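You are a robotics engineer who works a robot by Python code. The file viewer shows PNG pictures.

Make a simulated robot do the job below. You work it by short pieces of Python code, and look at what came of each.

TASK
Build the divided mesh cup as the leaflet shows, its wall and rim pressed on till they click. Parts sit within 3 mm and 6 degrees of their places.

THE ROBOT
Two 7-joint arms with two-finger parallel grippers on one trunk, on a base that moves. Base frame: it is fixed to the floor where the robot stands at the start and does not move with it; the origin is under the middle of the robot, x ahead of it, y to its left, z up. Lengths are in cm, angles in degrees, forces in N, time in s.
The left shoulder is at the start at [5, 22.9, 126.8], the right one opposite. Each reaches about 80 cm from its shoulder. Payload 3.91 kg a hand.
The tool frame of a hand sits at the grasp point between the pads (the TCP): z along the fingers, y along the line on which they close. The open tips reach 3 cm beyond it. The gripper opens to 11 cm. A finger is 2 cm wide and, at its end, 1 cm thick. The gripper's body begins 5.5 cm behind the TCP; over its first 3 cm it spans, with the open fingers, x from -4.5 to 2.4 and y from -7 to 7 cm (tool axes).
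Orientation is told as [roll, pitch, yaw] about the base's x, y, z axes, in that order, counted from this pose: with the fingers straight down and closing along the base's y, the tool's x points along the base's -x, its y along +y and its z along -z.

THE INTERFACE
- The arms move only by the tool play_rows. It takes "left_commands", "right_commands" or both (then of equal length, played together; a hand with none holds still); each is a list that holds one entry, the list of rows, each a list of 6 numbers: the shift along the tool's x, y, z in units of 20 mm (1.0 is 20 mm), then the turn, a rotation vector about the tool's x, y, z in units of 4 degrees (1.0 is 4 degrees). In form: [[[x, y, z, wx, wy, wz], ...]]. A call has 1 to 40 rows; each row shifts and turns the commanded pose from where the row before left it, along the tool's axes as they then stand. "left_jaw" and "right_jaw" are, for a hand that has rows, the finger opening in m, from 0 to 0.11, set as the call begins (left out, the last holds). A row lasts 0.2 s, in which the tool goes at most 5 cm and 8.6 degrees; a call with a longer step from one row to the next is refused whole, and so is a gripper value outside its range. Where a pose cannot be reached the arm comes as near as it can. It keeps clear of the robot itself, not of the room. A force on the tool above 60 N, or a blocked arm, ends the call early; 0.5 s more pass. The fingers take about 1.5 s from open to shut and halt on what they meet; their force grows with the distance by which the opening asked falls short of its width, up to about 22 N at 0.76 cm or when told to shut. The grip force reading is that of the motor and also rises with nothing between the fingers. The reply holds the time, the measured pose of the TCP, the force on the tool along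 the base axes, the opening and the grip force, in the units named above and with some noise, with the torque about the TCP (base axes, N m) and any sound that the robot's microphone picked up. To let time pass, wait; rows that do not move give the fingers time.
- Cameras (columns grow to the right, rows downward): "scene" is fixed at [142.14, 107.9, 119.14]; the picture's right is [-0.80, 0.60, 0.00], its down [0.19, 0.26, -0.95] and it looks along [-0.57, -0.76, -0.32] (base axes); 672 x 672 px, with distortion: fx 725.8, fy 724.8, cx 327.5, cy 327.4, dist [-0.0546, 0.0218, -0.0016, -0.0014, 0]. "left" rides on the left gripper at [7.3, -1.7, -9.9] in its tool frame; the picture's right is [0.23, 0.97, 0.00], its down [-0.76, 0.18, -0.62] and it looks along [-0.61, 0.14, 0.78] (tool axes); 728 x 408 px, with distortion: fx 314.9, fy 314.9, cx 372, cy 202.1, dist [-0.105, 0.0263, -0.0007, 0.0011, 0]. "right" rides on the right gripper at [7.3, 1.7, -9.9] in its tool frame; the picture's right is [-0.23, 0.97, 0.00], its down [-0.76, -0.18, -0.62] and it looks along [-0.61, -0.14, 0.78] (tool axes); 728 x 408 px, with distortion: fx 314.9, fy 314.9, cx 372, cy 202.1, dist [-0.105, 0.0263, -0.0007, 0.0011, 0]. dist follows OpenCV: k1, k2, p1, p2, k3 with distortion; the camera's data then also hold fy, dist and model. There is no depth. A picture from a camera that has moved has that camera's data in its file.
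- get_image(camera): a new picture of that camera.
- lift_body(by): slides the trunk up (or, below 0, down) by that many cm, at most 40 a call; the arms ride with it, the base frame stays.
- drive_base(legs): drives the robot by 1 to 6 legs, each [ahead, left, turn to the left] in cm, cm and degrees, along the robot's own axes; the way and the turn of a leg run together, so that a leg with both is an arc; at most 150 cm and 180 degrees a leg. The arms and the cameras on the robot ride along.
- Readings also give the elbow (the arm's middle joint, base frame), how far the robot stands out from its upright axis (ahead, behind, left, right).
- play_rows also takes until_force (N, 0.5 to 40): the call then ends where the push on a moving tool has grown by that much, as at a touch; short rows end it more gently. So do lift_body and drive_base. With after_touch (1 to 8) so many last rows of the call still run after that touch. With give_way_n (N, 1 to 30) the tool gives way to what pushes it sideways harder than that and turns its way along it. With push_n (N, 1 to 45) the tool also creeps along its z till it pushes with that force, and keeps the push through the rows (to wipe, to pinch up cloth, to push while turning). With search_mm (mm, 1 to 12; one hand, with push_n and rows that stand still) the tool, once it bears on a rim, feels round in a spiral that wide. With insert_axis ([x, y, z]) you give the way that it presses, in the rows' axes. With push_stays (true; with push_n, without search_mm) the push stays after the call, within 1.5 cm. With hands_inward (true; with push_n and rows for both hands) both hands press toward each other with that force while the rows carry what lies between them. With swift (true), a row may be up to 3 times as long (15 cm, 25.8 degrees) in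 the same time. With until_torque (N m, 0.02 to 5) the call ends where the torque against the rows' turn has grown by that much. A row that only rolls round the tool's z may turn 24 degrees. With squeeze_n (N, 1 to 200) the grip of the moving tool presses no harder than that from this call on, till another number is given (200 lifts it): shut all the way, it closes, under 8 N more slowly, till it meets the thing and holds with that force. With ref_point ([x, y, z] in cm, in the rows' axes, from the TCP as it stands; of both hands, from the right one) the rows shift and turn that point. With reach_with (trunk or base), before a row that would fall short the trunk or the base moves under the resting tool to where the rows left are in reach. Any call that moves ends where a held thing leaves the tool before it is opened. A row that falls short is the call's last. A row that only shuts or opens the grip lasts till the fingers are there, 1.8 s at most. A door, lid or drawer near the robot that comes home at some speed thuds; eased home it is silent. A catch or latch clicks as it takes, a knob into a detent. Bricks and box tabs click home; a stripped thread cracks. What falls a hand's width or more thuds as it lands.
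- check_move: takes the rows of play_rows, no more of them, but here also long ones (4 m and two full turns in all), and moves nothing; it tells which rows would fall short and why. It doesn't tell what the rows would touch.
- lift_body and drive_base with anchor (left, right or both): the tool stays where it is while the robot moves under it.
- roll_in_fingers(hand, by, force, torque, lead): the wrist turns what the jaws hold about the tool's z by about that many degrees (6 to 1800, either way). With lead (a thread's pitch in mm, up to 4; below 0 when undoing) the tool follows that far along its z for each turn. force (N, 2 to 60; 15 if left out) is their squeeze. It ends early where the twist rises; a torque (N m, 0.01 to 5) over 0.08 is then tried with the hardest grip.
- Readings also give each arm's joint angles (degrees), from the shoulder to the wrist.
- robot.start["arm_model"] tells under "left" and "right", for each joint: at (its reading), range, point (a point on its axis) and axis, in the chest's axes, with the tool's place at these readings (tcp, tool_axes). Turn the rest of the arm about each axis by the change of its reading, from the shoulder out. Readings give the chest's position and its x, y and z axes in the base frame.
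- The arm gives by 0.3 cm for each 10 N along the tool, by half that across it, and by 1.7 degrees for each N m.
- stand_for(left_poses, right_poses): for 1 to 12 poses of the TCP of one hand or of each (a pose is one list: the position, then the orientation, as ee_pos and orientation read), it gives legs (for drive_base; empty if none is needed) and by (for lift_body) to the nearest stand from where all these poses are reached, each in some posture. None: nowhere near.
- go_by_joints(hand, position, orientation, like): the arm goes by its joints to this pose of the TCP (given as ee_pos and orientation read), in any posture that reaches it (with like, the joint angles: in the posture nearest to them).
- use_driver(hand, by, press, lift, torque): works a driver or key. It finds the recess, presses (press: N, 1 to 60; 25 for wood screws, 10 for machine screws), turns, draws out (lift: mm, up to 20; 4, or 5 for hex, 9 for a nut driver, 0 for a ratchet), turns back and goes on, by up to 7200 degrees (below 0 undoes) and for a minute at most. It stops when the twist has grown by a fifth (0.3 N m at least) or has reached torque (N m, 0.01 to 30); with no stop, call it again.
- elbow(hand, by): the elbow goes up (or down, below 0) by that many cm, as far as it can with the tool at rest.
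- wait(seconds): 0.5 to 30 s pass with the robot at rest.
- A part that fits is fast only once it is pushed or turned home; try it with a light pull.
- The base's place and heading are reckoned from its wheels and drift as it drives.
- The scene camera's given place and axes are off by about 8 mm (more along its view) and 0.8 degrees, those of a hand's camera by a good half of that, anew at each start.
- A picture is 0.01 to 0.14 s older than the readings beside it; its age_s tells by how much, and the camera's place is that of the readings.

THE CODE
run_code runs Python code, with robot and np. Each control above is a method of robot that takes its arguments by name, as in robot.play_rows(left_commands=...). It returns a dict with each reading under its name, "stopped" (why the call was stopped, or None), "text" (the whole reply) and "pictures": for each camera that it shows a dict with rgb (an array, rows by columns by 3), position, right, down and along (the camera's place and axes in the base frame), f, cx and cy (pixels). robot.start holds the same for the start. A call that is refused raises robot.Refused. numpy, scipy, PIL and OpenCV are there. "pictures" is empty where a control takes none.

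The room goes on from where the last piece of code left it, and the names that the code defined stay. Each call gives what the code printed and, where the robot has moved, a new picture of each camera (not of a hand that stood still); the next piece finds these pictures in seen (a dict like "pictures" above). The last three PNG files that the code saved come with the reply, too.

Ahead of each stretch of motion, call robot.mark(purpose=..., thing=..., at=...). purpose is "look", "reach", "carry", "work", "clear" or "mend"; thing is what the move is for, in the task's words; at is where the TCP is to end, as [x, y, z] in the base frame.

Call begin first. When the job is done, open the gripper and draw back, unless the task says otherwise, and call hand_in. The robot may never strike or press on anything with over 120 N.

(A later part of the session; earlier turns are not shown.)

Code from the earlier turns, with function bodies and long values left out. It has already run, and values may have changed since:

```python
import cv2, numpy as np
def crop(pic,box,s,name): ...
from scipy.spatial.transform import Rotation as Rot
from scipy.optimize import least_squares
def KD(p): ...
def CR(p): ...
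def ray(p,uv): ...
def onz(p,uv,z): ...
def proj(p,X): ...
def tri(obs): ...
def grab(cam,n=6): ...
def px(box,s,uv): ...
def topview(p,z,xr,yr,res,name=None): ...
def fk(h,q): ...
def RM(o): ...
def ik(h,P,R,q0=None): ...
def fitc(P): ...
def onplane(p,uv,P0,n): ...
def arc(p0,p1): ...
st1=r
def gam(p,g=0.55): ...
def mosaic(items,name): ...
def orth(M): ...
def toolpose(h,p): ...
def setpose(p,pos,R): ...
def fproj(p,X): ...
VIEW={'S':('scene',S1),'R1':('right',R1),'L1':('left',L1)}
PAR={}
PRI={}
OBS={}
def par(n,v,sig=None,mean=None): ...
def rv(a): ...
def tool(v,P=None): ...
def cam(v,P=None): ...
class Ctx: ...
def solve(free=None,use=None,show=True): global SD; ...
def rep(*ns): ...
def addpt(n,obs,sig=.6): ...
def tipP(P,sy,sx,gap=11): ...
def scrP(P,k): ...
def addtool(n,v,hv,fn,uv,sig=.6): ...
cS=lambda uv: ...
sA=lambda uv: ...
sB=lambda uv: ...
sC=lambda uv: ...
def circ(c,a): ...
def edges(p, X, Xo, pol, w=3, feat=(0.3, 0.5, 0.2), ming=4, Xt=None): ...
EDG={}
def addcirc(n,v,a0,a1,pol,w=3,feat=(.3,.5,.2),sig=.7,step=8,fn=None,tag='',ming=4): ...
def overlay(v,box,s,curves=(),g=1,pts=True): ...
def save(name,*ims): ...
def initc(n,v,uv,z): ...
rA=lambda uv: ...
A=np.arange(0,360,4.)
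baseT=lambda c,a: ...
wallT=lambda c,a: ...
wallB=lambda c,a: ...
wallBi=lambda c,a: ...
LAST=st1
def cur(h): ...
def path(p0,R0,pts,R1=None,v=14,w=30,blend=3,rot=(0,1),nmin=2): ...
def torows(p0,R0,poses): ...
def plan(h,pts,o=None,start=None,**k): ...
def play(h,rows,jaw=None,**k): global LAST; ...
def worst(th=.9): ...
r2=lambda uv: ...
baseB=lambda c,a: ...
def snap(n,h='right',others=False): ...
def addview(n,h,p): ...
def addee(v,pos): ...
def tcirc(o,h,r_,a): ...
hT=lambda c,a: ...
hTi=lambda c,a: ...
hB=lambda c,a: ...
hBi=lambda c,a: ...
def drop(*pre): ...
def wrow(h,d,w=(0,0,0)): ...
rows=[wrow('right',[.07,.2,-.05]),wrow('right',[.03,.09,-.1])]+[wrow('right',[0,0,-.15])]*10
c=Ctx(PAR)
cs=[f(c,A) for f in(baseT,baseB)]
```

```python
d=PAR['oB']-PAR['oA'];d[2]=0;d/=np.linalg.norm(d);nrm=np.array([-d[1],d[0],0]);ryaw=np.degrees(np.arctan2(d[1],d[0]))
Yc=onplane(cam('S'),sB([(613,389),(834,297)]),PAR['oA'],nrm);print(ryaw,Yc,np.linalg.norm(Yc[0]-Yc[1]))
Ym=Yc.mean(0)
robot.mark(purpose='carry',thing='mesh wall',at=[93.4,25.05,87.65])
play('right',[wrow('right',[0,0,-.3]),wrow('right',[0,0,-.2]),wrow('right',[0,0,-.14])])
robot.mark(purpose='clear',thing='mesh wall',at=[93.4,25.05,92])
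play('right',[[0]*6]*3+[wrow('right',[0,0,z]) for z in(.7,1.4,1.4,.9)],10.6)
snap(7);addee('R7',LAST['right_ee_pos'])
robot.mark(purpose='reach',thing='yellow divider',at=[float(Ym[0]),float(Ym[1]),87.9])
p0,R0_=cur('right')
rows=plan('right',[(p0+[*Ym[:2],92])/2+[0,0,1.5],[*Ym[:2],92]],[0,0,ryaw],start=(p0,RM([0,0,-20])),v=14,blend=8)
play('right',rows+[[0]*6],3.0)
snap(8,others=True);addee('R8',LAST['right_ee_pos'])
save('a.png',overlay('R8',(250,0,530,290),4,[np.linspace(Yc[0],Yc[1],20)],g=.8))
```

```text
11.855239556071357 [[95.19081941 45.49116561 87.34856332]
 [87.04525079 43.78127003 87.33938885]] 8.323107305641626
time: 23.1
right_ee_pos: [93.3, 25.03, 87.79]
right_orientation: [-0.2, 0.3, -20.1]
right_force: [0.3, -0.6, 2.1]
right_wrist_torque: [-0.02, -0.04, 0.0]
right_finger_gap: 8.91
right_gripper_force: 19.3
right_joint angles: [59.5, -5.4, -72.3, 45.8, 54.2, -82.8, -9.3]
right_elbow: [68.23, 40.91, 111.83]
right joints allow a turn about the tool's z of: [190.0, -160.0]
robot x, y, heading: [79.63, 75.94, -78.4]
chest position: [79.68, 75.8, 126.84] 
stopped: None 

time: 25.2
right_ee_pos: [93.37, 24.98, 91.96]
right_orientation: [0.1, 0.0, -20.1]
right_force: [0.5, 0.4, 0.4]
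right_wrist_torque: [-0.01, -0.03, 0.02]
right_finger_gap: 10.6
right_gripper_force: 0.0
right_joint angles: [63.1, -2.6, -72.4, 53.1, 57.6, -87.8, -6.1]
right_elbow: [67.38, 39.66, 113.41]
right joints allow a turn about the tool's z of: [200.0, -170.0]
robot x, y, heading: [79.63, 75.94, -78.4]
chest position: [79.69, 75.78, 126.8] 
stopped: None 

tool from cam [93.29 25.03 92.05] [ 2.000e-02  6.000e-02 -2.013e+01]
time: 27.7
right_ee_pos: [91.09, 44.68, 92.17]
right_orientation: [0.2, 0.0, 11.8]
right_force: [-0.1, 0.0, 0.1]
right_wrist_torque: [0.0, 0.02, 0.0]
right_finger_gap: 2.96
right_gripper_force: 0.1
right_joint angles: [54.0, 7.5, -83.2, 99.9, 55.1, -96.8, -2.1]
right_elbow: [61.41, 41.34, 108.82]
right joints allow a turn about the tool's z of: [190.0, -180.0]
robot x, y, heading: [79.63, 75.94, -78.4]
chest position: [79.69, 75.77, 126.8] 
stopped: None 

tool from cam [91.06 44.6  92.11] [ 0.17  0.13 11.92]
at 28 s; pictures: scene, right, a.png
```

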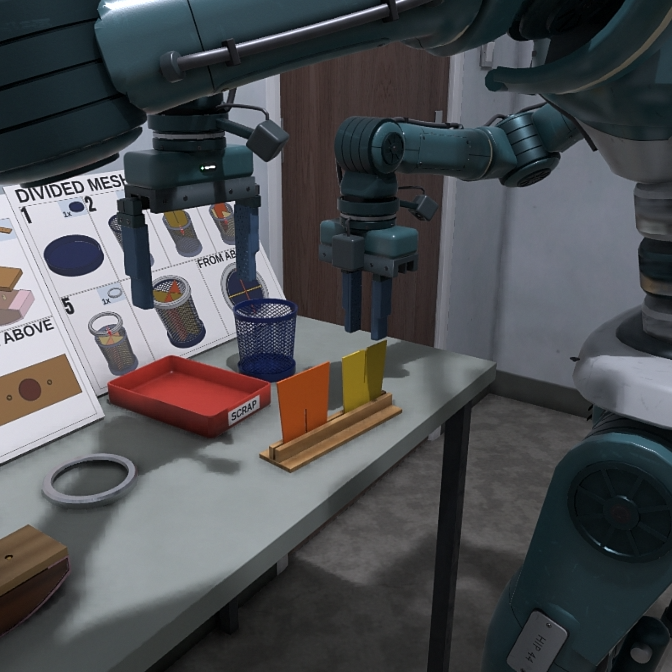

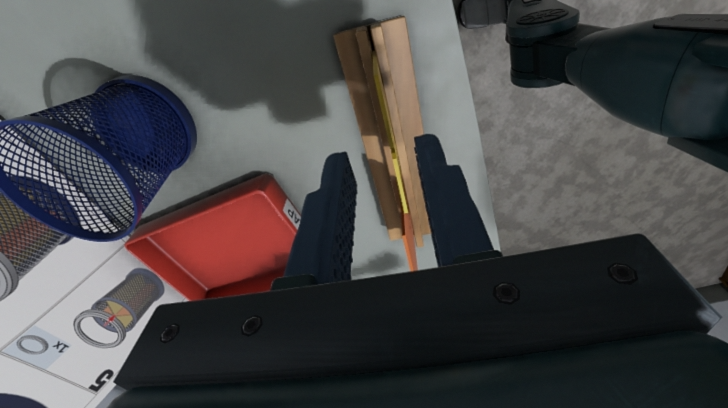

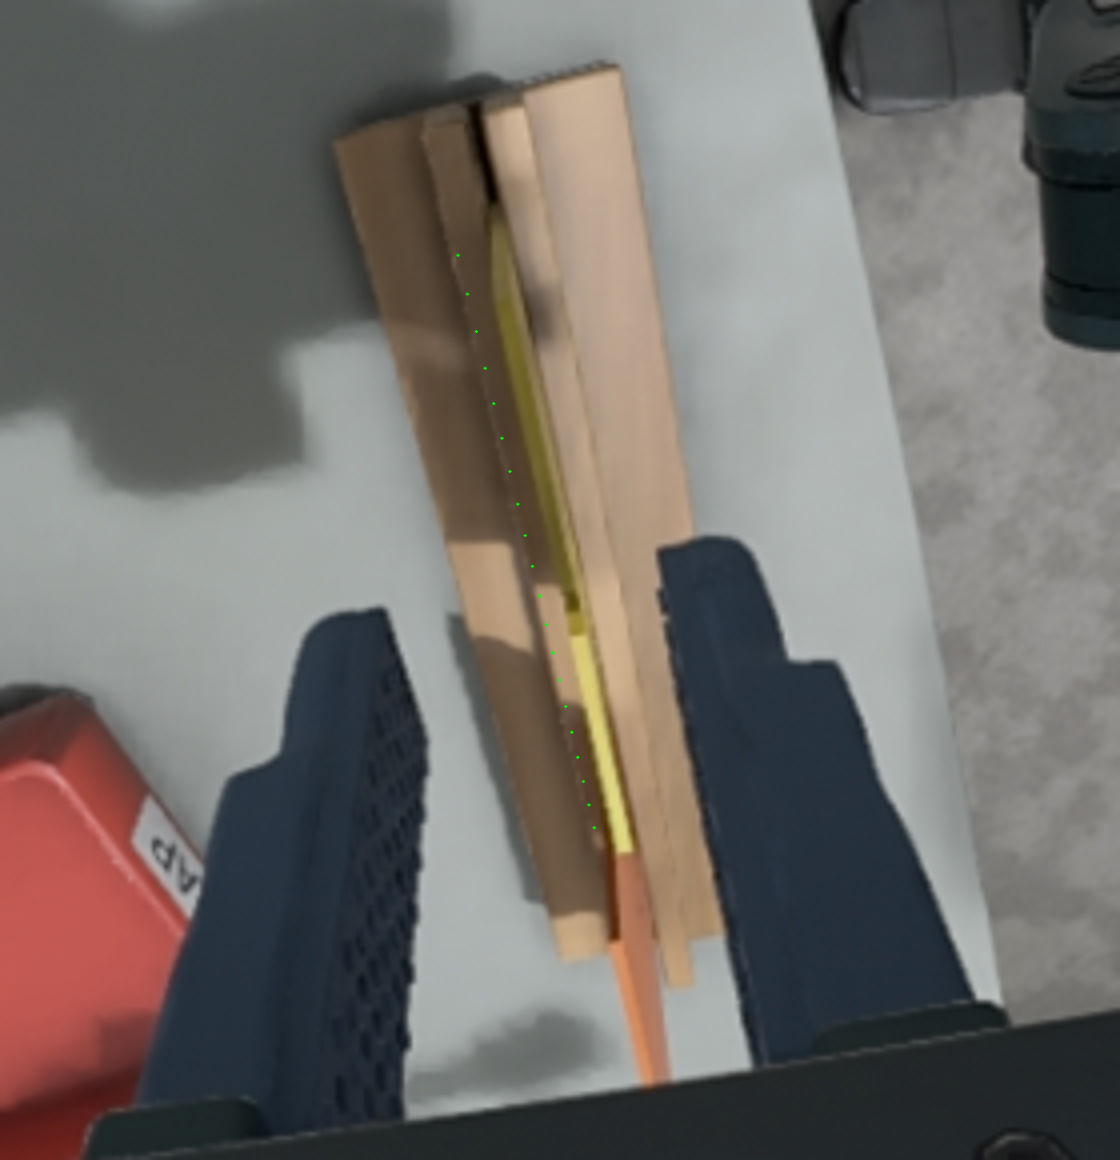

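```python
r8=lambda uv:px((250,0),4,uv)
addpt('yA',[('S',sB((833,297))),('R8',r8((508,299)))],.7);addpt('yB',[('S',sB((614,389))),('R8',r8((623,852)))],.7)
addpt('rk2',[('R8',r8((621,67)))],.8);addpt('rk',[('R8',r8((562,963)))],.8);addpt('oA',[('R8',r8((620,940)))],.8)
addpt('rk3',[('R8',r8((335,143))),('R2',r2((1072,318)))],.8)
par('cup',[93.3,25.03,.28])
cupT=lambda c,a:circ([*c.P['cup'][:2],c.P['zt'][0]+c.P['cup'][2]+c.P['wall'][2],c.P['wall'][3]],a)
cupB=lambda c,a:circ([*c.P['cup'][:2],c.P['zt'][0],c.P['base'][4]],a)
for w in(3,2):
    addcirc('cupT','R7',-130,95,1,w,fn=cupT);addcirc('cupB','R7',110,205,1,w,fn=cupB)
    addcirc('cupT','R8',-30,30,1,w,fn=cupT);addcirc('cupB','R8',50,180,1,w,fn=cupB)
    addcirc('cupT','L8',140,205,1,w,fn=cupT);addcirc('cupB','L8',40,125,1,w,fn=cupB)
    addcirc('cupT','S8',290,330,1,w,fn=cupT)
    solve(show=False)
worst(.6);rep('right','zt','tip','base','wall','cup','yA','yB','oA','oB','nR8');print(tool('R8')[0])
d=PAR['yB']-PAR['yA'];print(np.linalg.norm(d),np.degrees(np.arctan2(d[1],d[0])))
d=PAR['rk']-PAR['rk3'];print(np.linalg.norm(d),np.degrees(np.arctan2(d[1],d[0])))
d/=np.linalg.norm(d);nrm=np.array([-d[1],d[0],0]);mid=(PAR['rk2']+PAR['rk3'])/2
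print([round(float((PAR[k]-mid)@nrm),2) for k in('yA','yB','oA','oB')])
c=Ctx(PAR);cs=[f(c,A) for f in(cupT,cupB)]
save('a.png',overlay('R7',(270,10,500,230),3.3,cs,g=.7),overlay('R8',(0,50,220,260),3.3,cs,g=.7));save('b.png',overlay('S8',(215,270,400,420),6,cs,g=.7))
```

```text
{'tip-11:L1L1': 0.7, 'tip-1-1:SR1': 1.11, 'tip11:SR1': 0.81, 'wallB:R2': 0.62, 'baseB:R2': 1.07, 'ee:R1': 0.93, 'ee:R4': 0.7, 'baseB:R4': 0.7, 'baseTb:R4': 0.92, 'ee:R7': 0.86, 'ee:R8': 0.77, 'cupT:R7': 1.51, 'cupB:R7': 1.15, 'cupT:R8': 0.73}
right [ 0.125 -0.457  0.051  0.098  0.788  0.107] +- [0.04 0.02 0.19 0.07 0.11 0.09]
zt [77.959] +- [0.2]
tip [0.954 2.884 0.068] +- [0.01 0.19 0.02]
base [93.258 24.917  1.16   4.144  4.078] +- [0.04 0.04 0.05 0.02 0.03]
wall [78.239 35.105  9.253  4.492  3.663  3.545] +- [0.04 0.04 0.04 0.02 0.03 0.03]
cup [93.291 25.053  0.294] +- [0.05 0.04 0.04]
yA [87.512 44.364 87.59 ] +- [0.05 0.05 0.21]
yB [95.522 45.953 87.57 ] +- [0.07 0.06 0.2 ]
oA [97.427 45.956 87.494] +- [0.05 0.05 0.2 ]
oB [105.474  47.639  87.561] +- [0.07 0.08 0.23]
nR8 [ 0.029  0.028 -0.016  0.031 -0.006 -0.013] +- [0.04 0.04 0.04 0.06 0.06 0.06]
[91.08609631 44.62776559 92.09230088]
8.166812237643791 11.221714017638291
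20.026036778730177 11.699515010999153
[0.25, 0.18, -0.2, -0.18]
at 28 s; pictures: a.png, b.png
```

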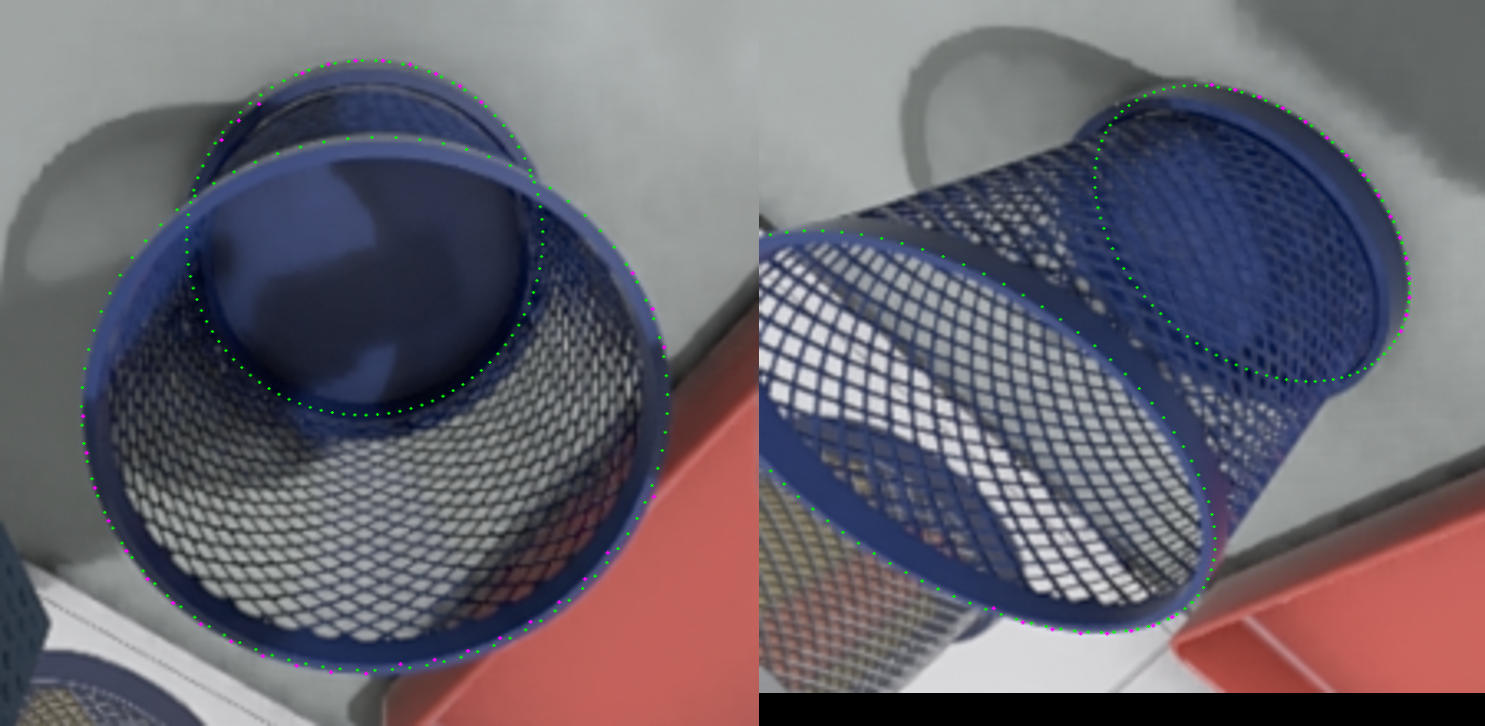

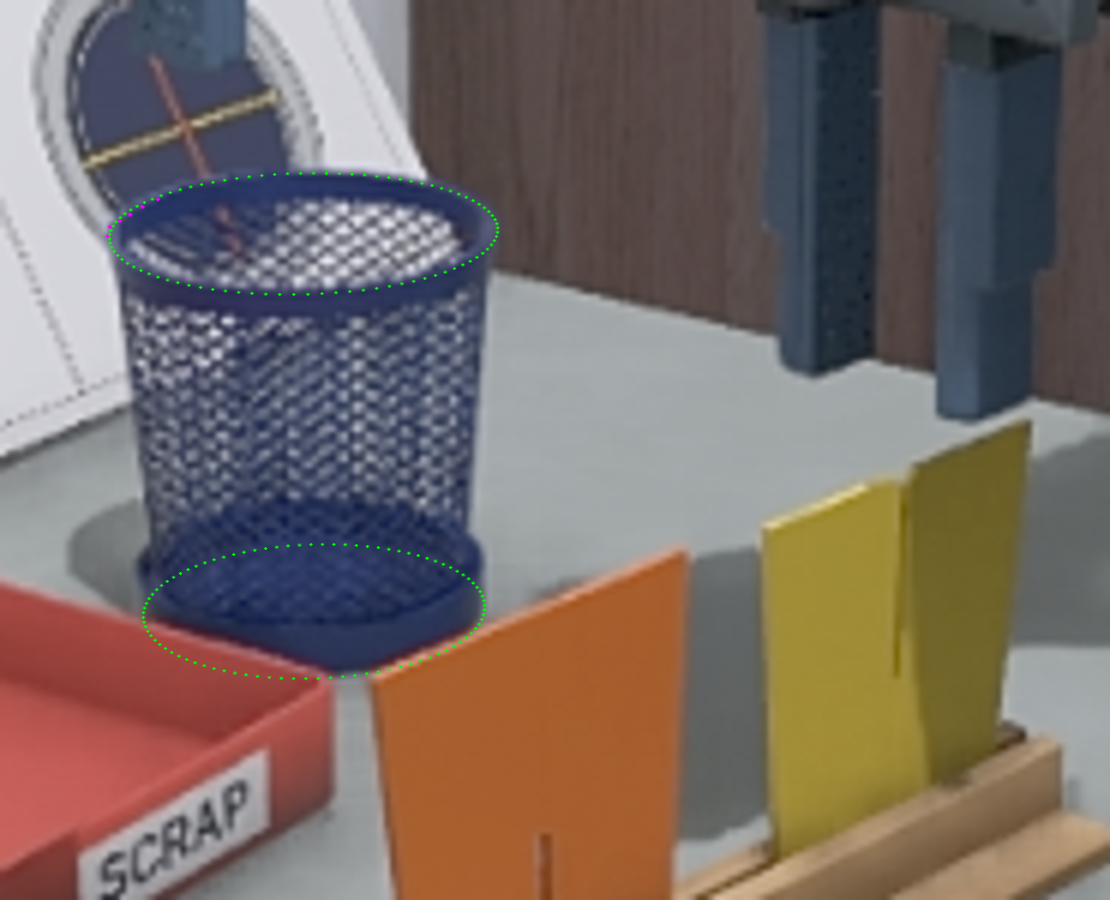

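```python
ryaw=11.7
Yg=(PAR['yA']+PAR['yB'])/2-.2*nrm;print(Yg)
robot.mark(purpose='reach',thing='yellow divider',at=[float(Yg[0]),float(Yg[1]),87.8])
rows=plan('right',[[*Yg[:2],90.5],[*Yg[:2],87.8]],[0,0,ryaw],start=(tool('R8')[0],RM([0,0,11.85])),v=7,blend=1)
play('right',rows,2.0)
play('right',[[0]*6],0)
snap(9,others=False);addee('R9',LAST['right_ee_pos'])
save('a.png',overlay('R9',(300,0,480,290),3.5,g=.7),overlay('S9',(320,280,420,430),6.5,g=.7))
```

```text
[91.5574026  44.96233533 87.58018233]
time: 29.0
right_ee_pos: [91.57, 45.08, 87.9]
right_orientation: [0.2, 0.0, 11.8]
right_force: [-0.3, 0.2, 0.6]
right_wrist_torque: [0.04, -0.04, -0.03]
right_finger_gap: 1.95
right_gripper_force: 0.1
right_joint angles: [50.8, 6.5, -86.4, 94.8, 51.3, -91.7, -3.7]
right_elbow: [61.72, 42.3, 107.51]
right joints allow a turn about the tool's z of: [170.0, -180.0]
robot x, y, heading: [79.63, 75.94, -78.4]
chest position: [79.69, 75.77, 126.8] 
stopped: None 

time: 29.8
right_ee_pos: [91.56, 45.08, 87.88]
right_orientation: [0.2, -0.1, 11.4]
right_force: [0.3, 0.3, -0.1]
right_mean force: [0.16, -0.38, 0.12]
right_wrist_torque: [0.0, -0.02, 0.02]
right_finger_gap: 0.13
right_gripper_force: 22.0
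right_joint angles: [50.6, 6.5, -86.3, 94.8, 51.2, -91.8, -3.3]
right_elbow: [61.87, 41.98, 107.38]
right joints allow a turn about the tool's z of: [170.0, -180.0]
robot x, y, heading: [79.63, 75.94, -78.4]
chest position: [79.69, 75.77, 126.8] 
stopped: None 

tool from cam [91.57 45.16 87.83] [ 0.29  0.   11.36]
at 30 s; pictures: scene, right, a.png
```

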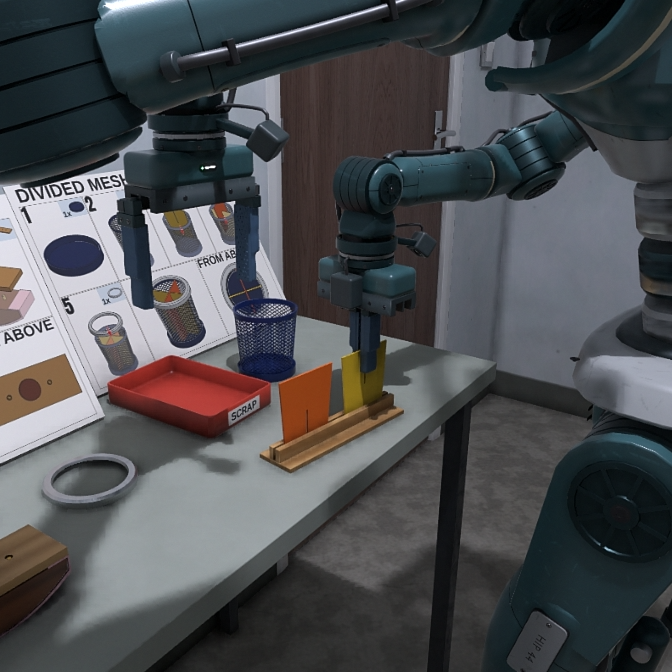

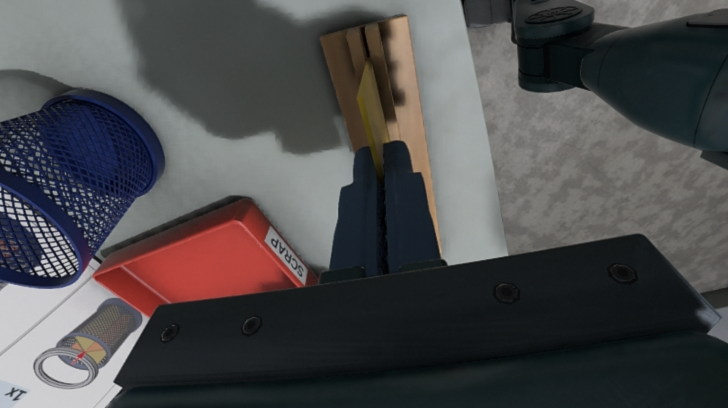

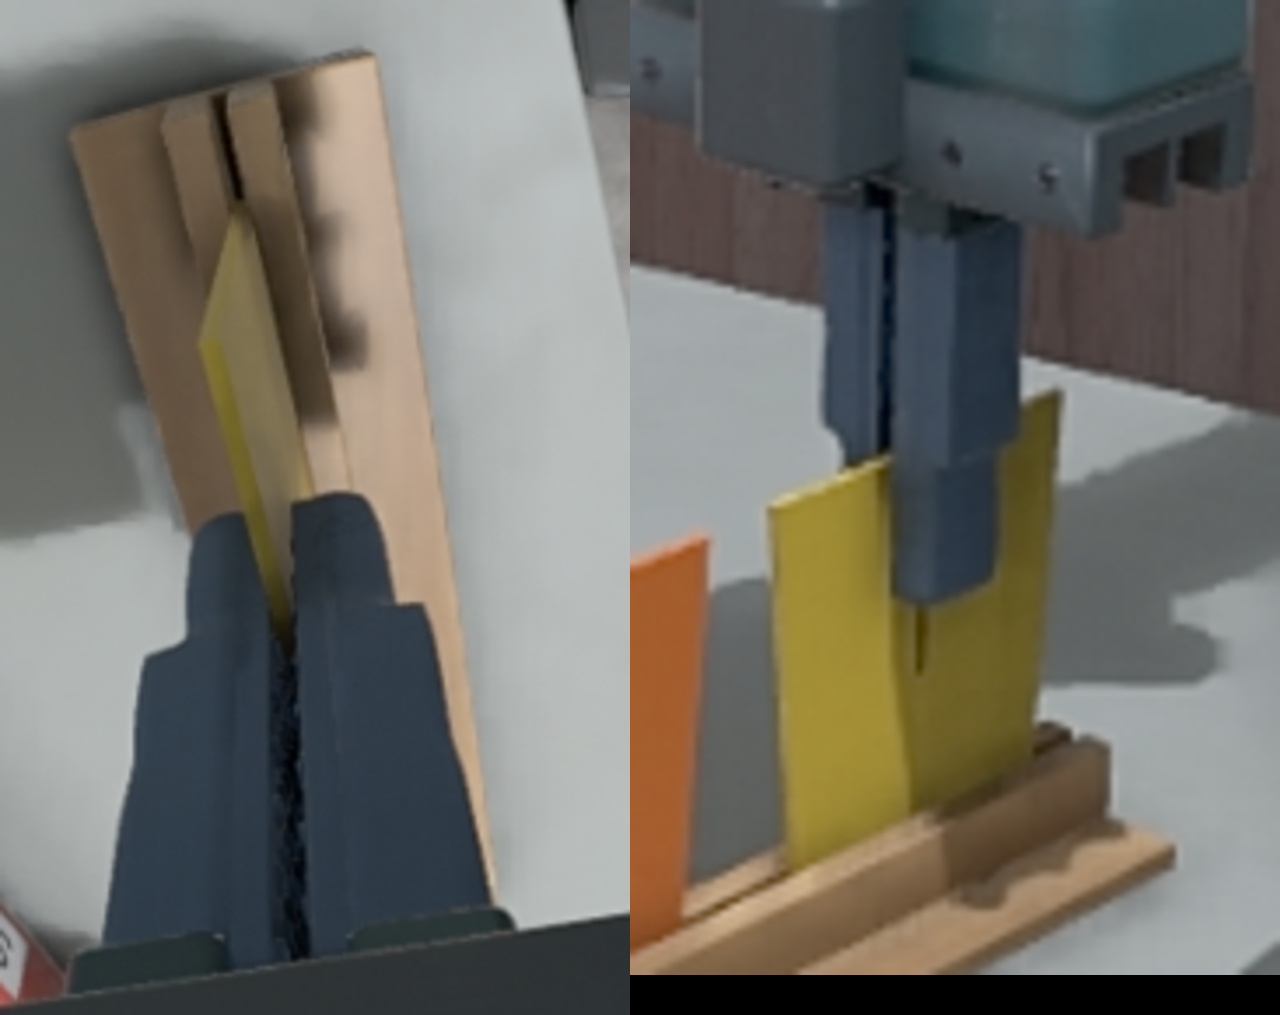

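```python
Cc=PAR['cup'][:2].copy()
p0=np.array([91.565,45.1,87.87]);yy=59.4
poses=path(p0,RM([.2,0,11.6]),[p0+[0,0,10.5],[*Cc,99.5],[*Cc,94]],RM([0,0,yy]),v=12,blend=[7,3],rot=(.13,.85))
rows=torows(p0,RM([.2,0,11.6]),poses)
for p,R in poses: print(p.round(1),round(np.linalg.norm(p[:2]-Cc),1),end='|')
ck=robot.check_move(right_commands=[rows])['text'];print(ck)
if 'every row' in ck:
    robot.mark(purpose='carry',thing='yellow divider',at=[*map(float,Cc),87.6])
    play('right',rows+[[0]*6])
    snap(10,others=True);addee('R10',LAST['right_ee_pos'])
    c=Ctx(PAR);cs=[f(c,A) for f in(cupT,cupB)]
    save('a.png',overlay('R10',(280,10,480,230),4,cs,g=.7),overlay('S10',(215,220,320,395),5,cs,g=.7))
```

```text
[91.6 45.1 88.7] 20.1|[91.6 45.1 90.8] 20.1|[91.6 45.  93.2] 20.0|[91.6 44.2 95.5] 19.2|[91.8 42.7 97.3] 17.7|[92.  40.5 98.4] 15.5|[92.2 38.1 98.8] 13.1|[92.4 35.7 98.9] 10.7|[92.6 33.3 99. ] 8.3|[92.8 30.9 99.2] 5.9|[93.  28.5 99.3] 3.5|[93.2 26.1 99. ] 1.1|[93.3 25.1 96.9] 0.0|[93.3 25.1 94.8] 0.0|[93.3 25.1 94. ] 0.0|every row is in reach
time: 33.6
right_ee_pos: [93.33, 25.1, 94.02]
right_orientation: [-0.1, 0.1, 59.4]
right_force: [0.1, -0.5, -0.1]
right_wrist_torque: [0.03, 0.02, 0.02]
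right_finger_gap: 0.13
right_gripper_force: 21.5
right_joint angles: [68.3, -0.6, -79.4, 56.1, 66.1, -86.5, -82.3]
right_elbow: [66.51, 38.73, 115.61]
right joints allow a turn about the tool's z of: [270.0, -90.0]
robot x, y, heading: [79.63, 75.94, -78.4]
chest position: [79.69, 75.77, 126.8] 
stopped: None 

tool from cam [93.34 25.03 93.99] [-6.000e-02  1.000e-02  5.952e+01]
at 34 s; pictures: scene, right, a.png
```

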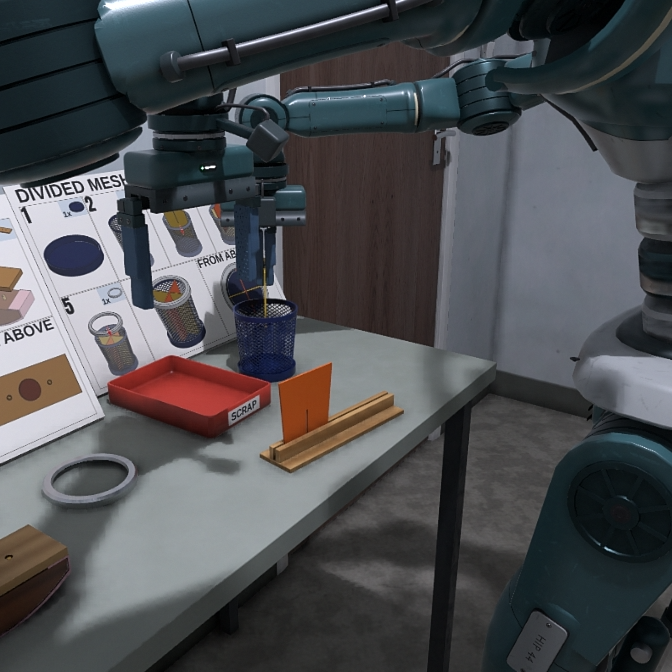

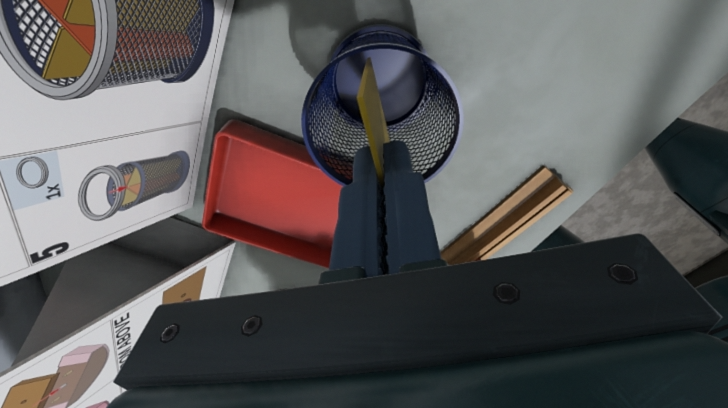

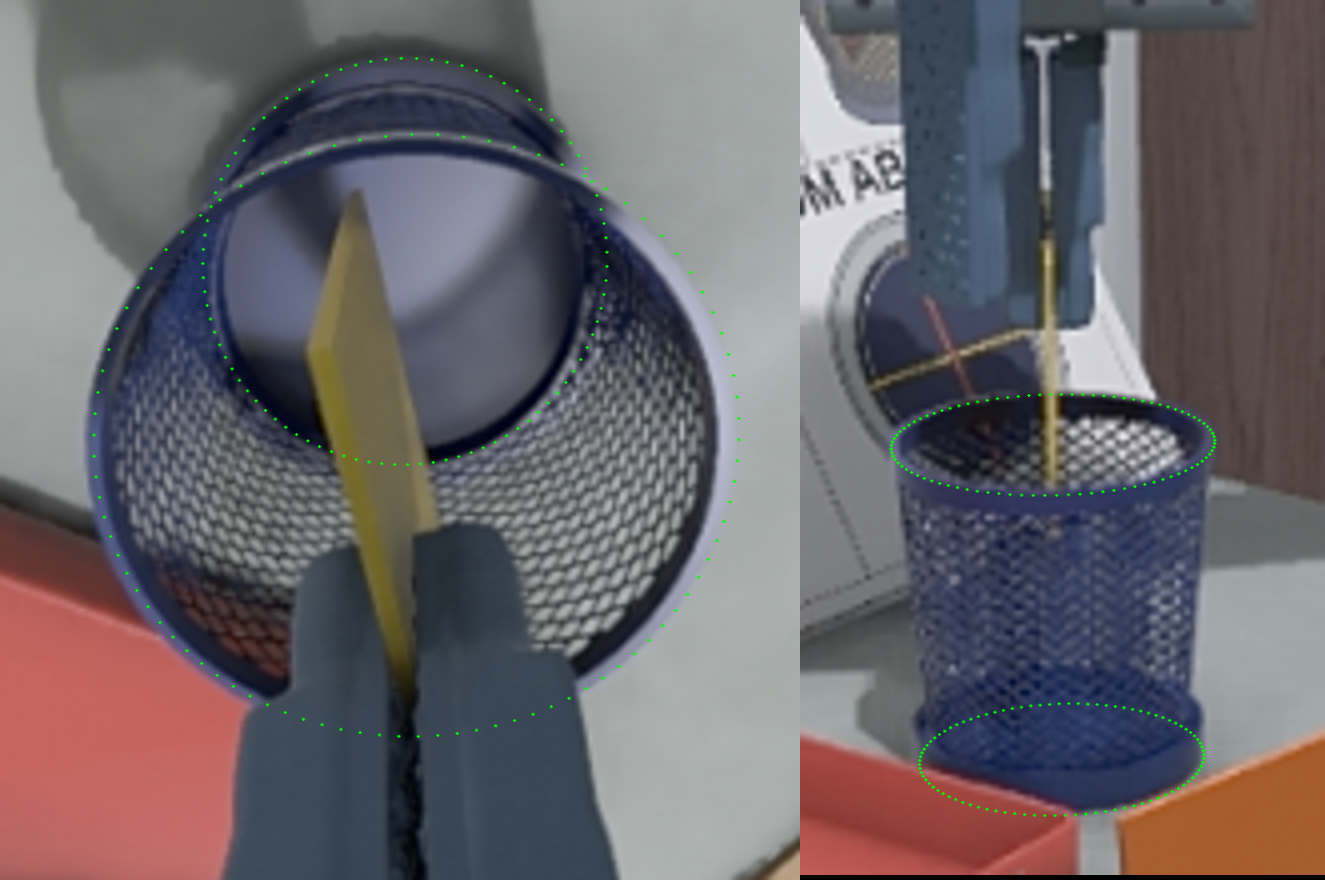

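```python
rows=[wrow('right',[0,0,-.5])]*11+[wrow('right',[0,0,-.2])]*7
play('right',rows,until_force=3)
snap(11);addee('R11',LAST['right_ee_pos'])
c=Ctx(PAR);cs=[f(c,A) for f in(cupT,cupB)]
save('a.png',overlay('R11',(260,20,520,290),3.3,cs,g=.7),overlay('S11',(215,240,320,395),5,cs,g=.7))
```

```text
time: 37.5
right_ee_pos: [93.29, 25.12, 87.63]
right_orientation: [0.0, 0.0, 59.5]
right_force: [0.0, -0.8, -0.2]
right_wrist_torque: [0.02, -0.03, 0.03]
right_finger_gap: 0.13
right_gripper_force: 21.9
right_joint angles: [63.8, -4.3, -82.5, 45.8, 64.6, -78.5, -86.7]
right_elbow: [68.13, 39.69, 113.76]
right joints allow a turn about the tool's z of: [270.0, -80.0]
robot x, y, heading: [79.63, 75.94, -78.4]
chest position: [79.69, 75.78, 126.88]
stopped in row 17 (right hand): the force on the tool changed by as much as was asked; the commanded pose now lies on the row's line, as far along as the tool got 
stopped: stopped in row 17 (right hand): the force on the tool changed by as much as was asked; the commanded pose now lies on the row's line, as far along as the tool got 

tool from cam [93.41 24.92 87.66] [-1.00e-02 -6.00e-02  5.96e+01]
at 37 s; pictures: scene, right, a.png
```

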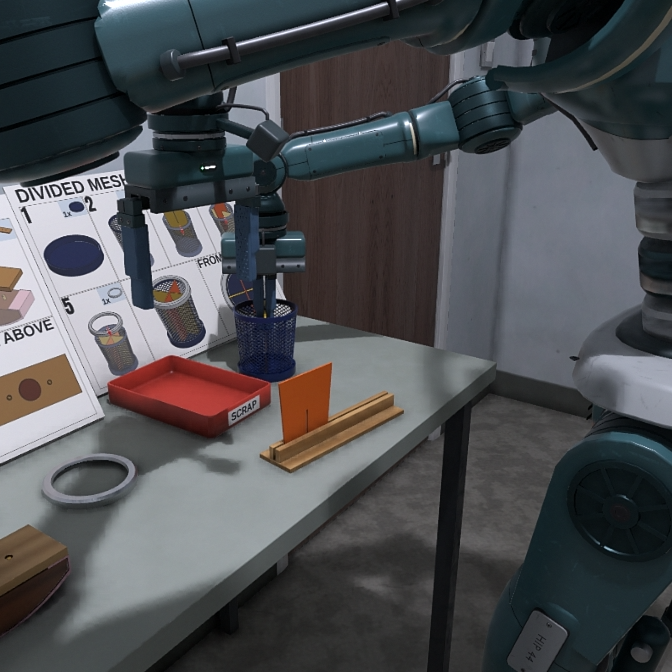

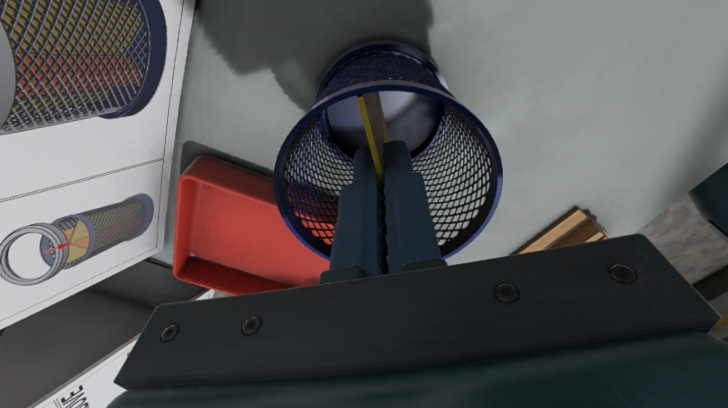

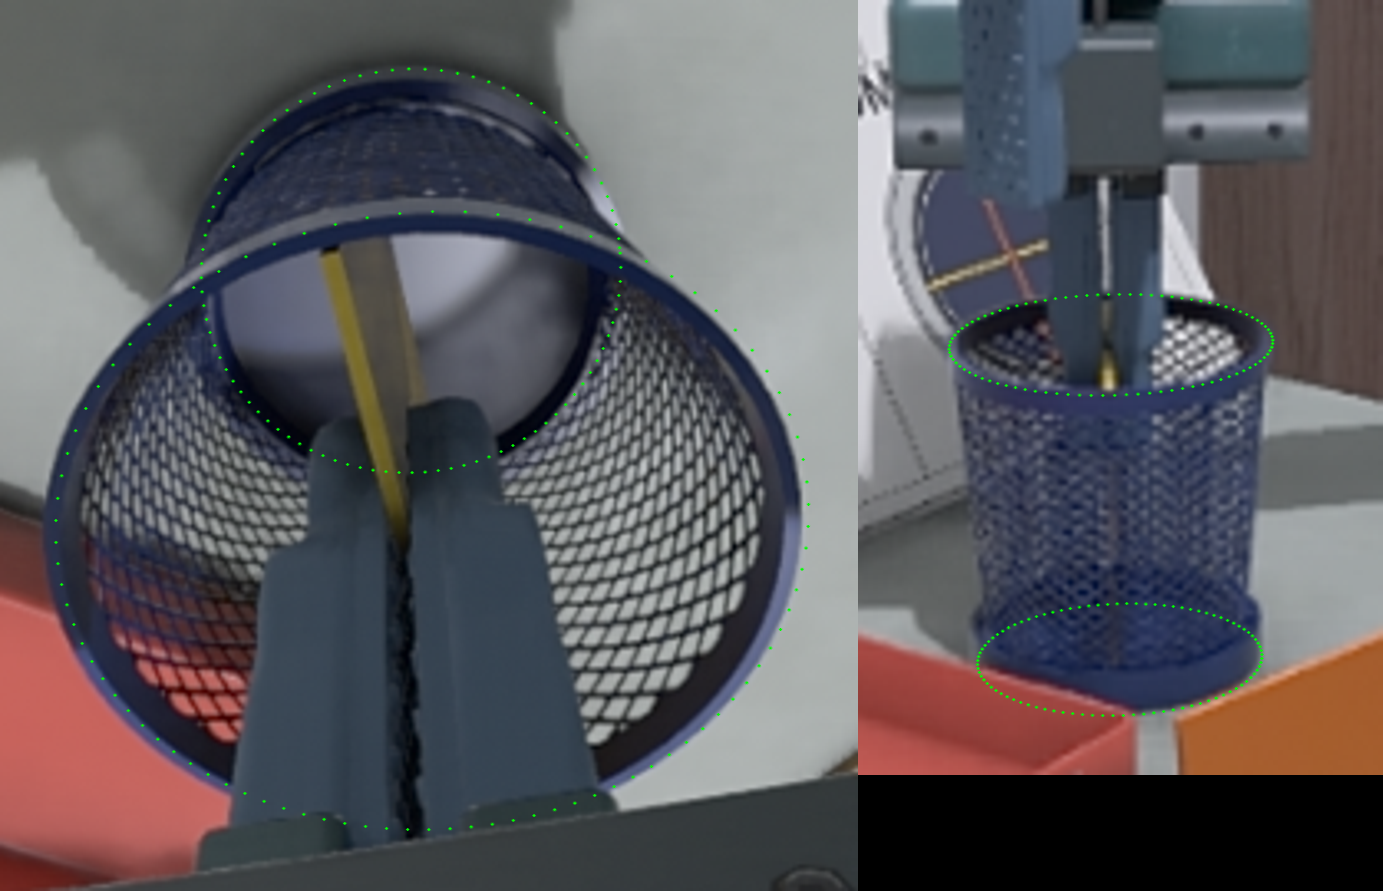

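```python
robot.mark(purpose='clear',thing='yellow divider',at=[*map(float,Cc),92])
play('right',[[0]*6]*3+[wrow('right',[0,0,z]) for z in(.7,1.4,1.4,.9)],2.4)
snap(12,others=True);addee('R12',LAST['right_ee_pos']);addee('L12',LAST['left_ee_pos'])
c=Ctx(PAR);cs=[f(c,A) for f in(cupT,cupB)]
save('a.png',overlay('R12',(270,10,500,240),4,cs,g=.7),overlay('S12',(225,270,310,395),5.5,cs,g=.7))
save('b.png',overlay('L12',(130,0,310,60),4.5,g=1),overlay('S12',(260,350,350,480),7,g=.8))
```

```text
time: 39.7
right_ee_pos: [93.22, 25.03, 92.1]
right_orientation: [-0.1, 0.0, 59.5]
right_force: [-1.3, 0.9, -0.4]
right_wrist_torque: [0.0, 0.02, -0.01]
right_finger_gap: 2.34
right_gripper_force: 0.0
right_joint angles: [66.9, -1.3, -80.5, 53.8, 65.6, -84.1, -83.4]
right_elbow: [66.59, 38.84, 115.08]
right joints allow a turn about the tool's z of: [280.0, -90.0]
robot x, y, heading: [79.63, 75.94, -78.4]
chest position: [79.7, 75.78, 126.88] 
stopped: None 

tool from cam [93.24 25.04 92.11] [-5.000e-02  0.000e+00  5.955e+01]
at 40 s; pictures: scene, right, a.png, b.png
```

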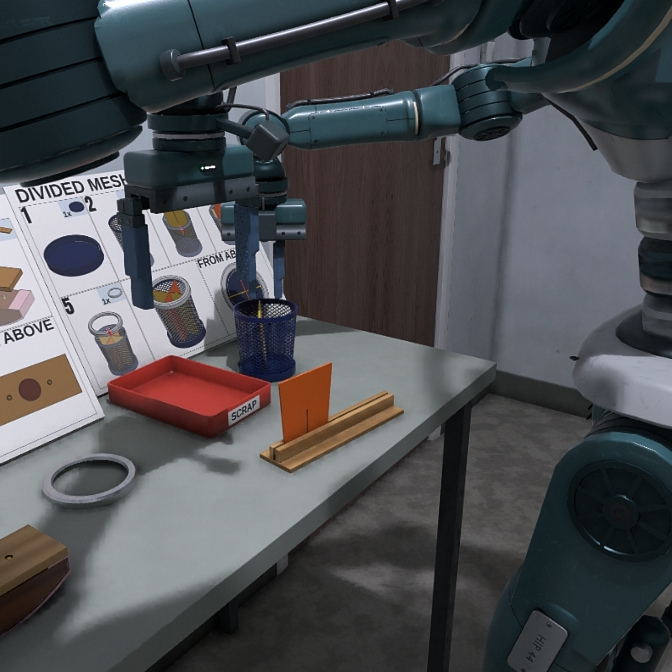

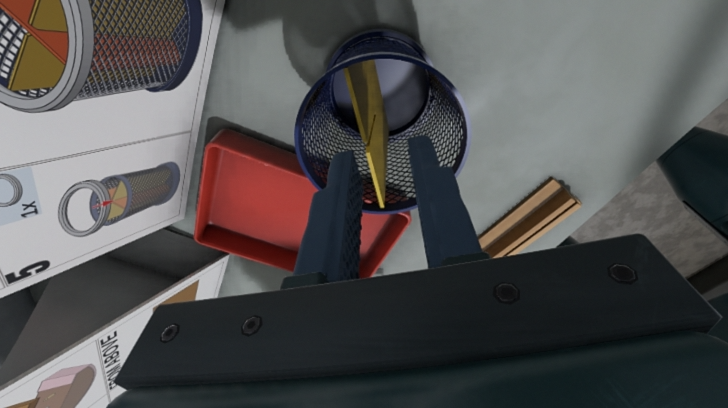

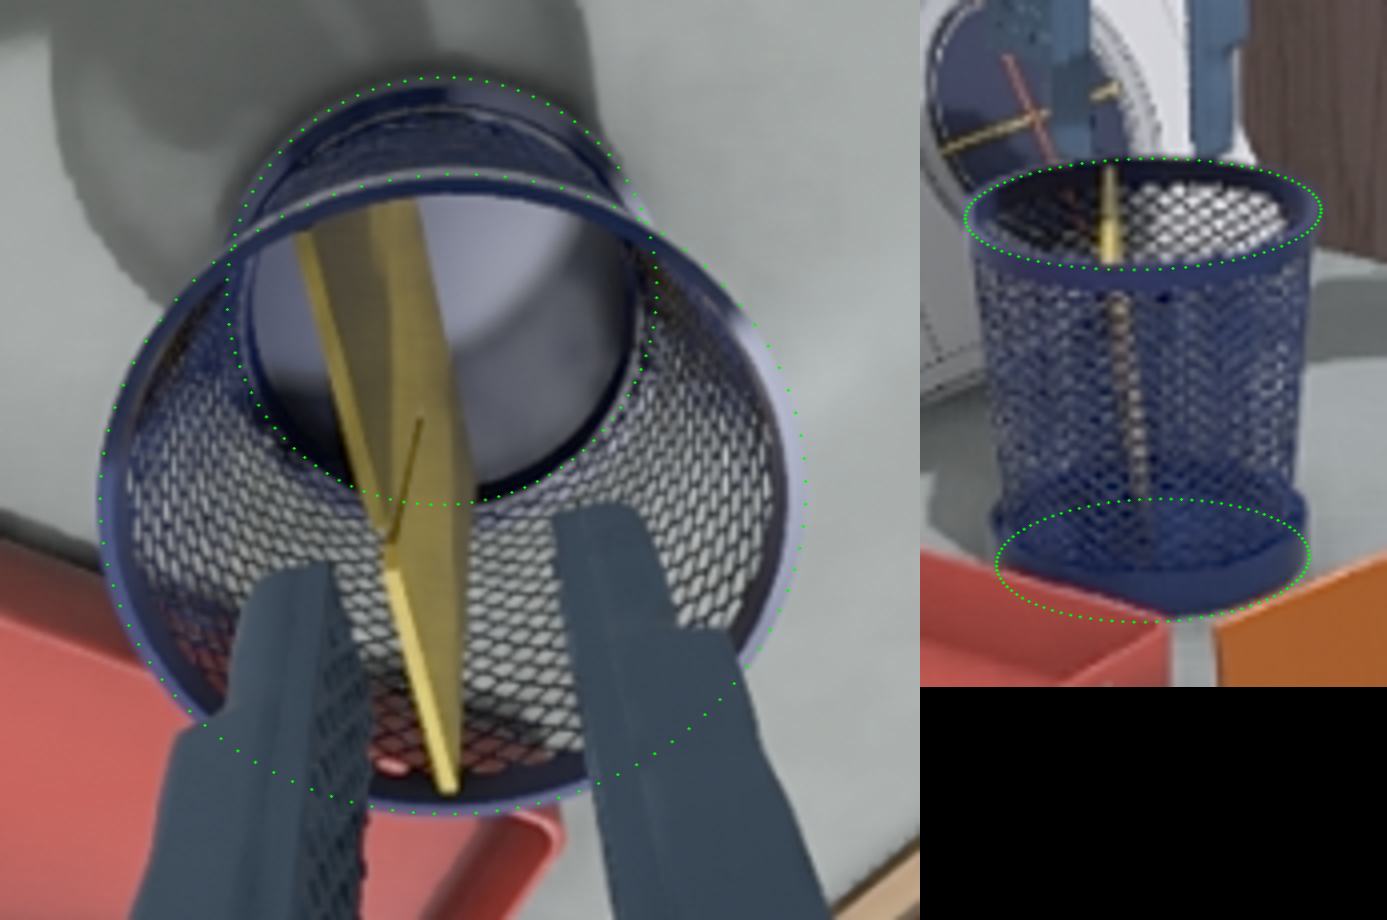

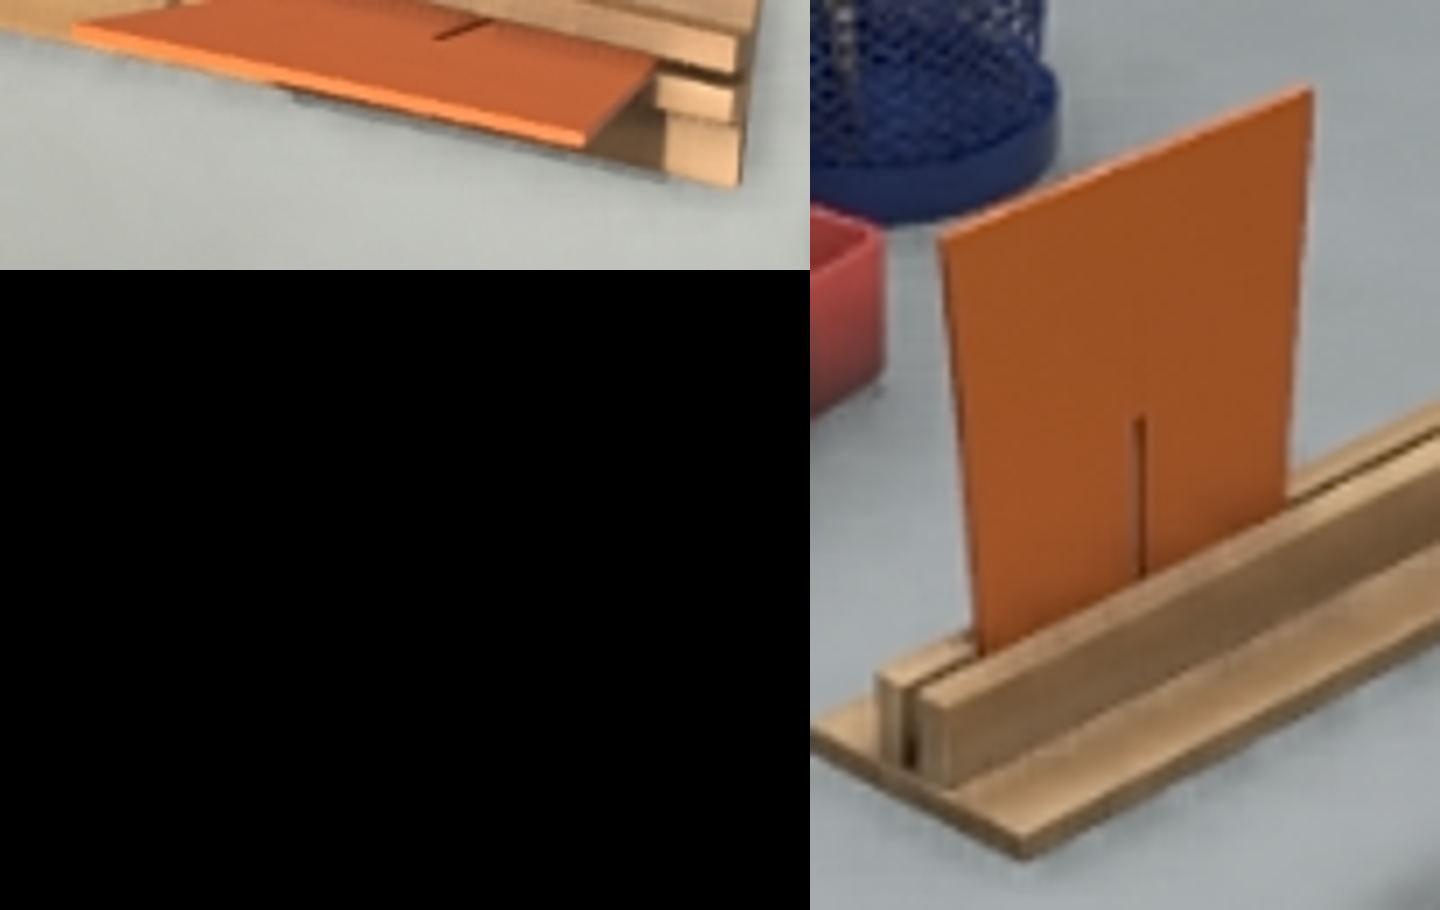

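```python
s12=lambda uv:px((260,350),7,np.array(uv)-[810,0]);l12=lambda uv:px((130,0),4.5,uv)
OBS['sameL12']=lambda c:np.r_[(tool('L12',c.P)[0]-tool('L1',c.P)[0])/.05,(tool('L8',c.P)[0]-tool('L1',c.P)[0])/.05]
addpt('oA2',[('S12',s12((1310,87))),('L12',l12((73,31)))],.7);addpt('oB2',[('S12',s12((942,237))),('L12',l12((585,138)))],.7)
for w in(3,2):
    addcirc('cupT','R12',95,185,1,w,fn=cupT);addcirc('cupT','R12',-75,-15,1,w,fn=cupT,tag='b');addcirc('cupT','R10',-75,-20,1,w,fn=cupT)
    solve(free=['nR12','nR10','nL12','nL8','oA2','oB2'],show=False)
rep('oA2','oB2','nR12')
for k in [k for k in OBS if k.endswith((':R12',':R10')) and k.startswith('cupT')]: print(k,OBS[k](Ctx(PAR)).round(1))
d=PAR['oB2']-PAR['oA2'];print(np.linalg.norm(d),np.degrees(np.arctan2(d[1],d[0])))
r12=lambda uv:px((270,10),4,uv)
ey=np.array([np.cos(np.radians(59.5)),np.sin(np.radians(59.5)),0]);ex=np.array([ey[1],-ey[0],0]);C3=np.r_[Cc,0]
Yt=onz(cam('R12'),r12([(302,236),(384,530),(393,570),(450,792)]),87.25);print('yellow top',((Yt-C3)@ex).round(2),((Yt-C3)@ey).round(2))
Yt=onz(cam('R12'),r12([(415,200),(450,350),(475,480)]),78.25);print('yellow foot (face)',((Yt-C3)@ex).round(2),((Yt-C3)@ey).round(2))
Yt=onz(cam('R12'),r12([(420,420),(420,420)]),82.75);print('slot end',((Yt-C3)@ex).round(2),((Yt-C3)@ey).round(2))
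dd=np.array([np.cos(np.radians(ryaw)),np.sin(np.radians(ryaw)),0])
Og=(PAR['oA2']+PAR['oB2'])/2-.2*nrm+1.8*dd;print(Og)
Rb=np.array(LAST['chest axes']).T;Cb=np.array(LAST['chest position'])
def ikw(h,P,o):
    q0=np.array(LAST[h+'_joint angles']);P=Rb.T@(np.array(P)-Cb);R=Rb.T@RM(o)
    s=least_squares(lambda q:np.r_[fk(h,q)[0]-P,30*Rot.from_matrix(fk(h,q)[1]@R.T).as_rotvec(),.003*(q-q0)],q0)
    return s.x.round(0),(Rb@fk(h,s.x)[2]+Cb).round(1)
q,el=ikw('left',[124.1,40,102.2],[0,0,-78]);print(q,el,fproj(cam('S'),[el,el-[0,0,6],LAST['left_elbow']]))
```

```text
oA2 [97.335 46.255 87.52 ] +- [0.09 0.09 0.12]
oB2 [105.428  47.911  87.552] +- [0.06 0.08 0.1 ]
nR12 [-0.003  0.025  0.112  0.005 -0.008  0.   ] +- [0.03 0.02 0.05 0.06 0.06 0.06]
cupT:R12 [1.  1.3]
cupTb:R12 [ 0.4  0.1 -0.7 -1.3  2.9  2.5]
cupT:R10 [ 0.7 -0.1 -0.7 -1.8 -1.8  2.5  2.2]
8.260974573488397 11.56392590336044
yellow top [0.85 0.84 0.86 0.92] [-4.02 -0.18  0.42  4.29]
yellow foot (face) [ 0.   -0.02  0.05] [-2.09  0.77  3.54]
slot end [0.45 0.45] [0.24 0.24]
[103.18491361  47.25243969  87.53556644]
[  52.   64.  -52.  102. -105.   96. -148.] [132.3  68.8 118.7] [[ 31.19401449  79.68146478]
 [ 45.71267297 199.79678438]
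 [ 29.69993485  79.63847545]]
at 40 s; pictures: none, as the robot has not moved
```

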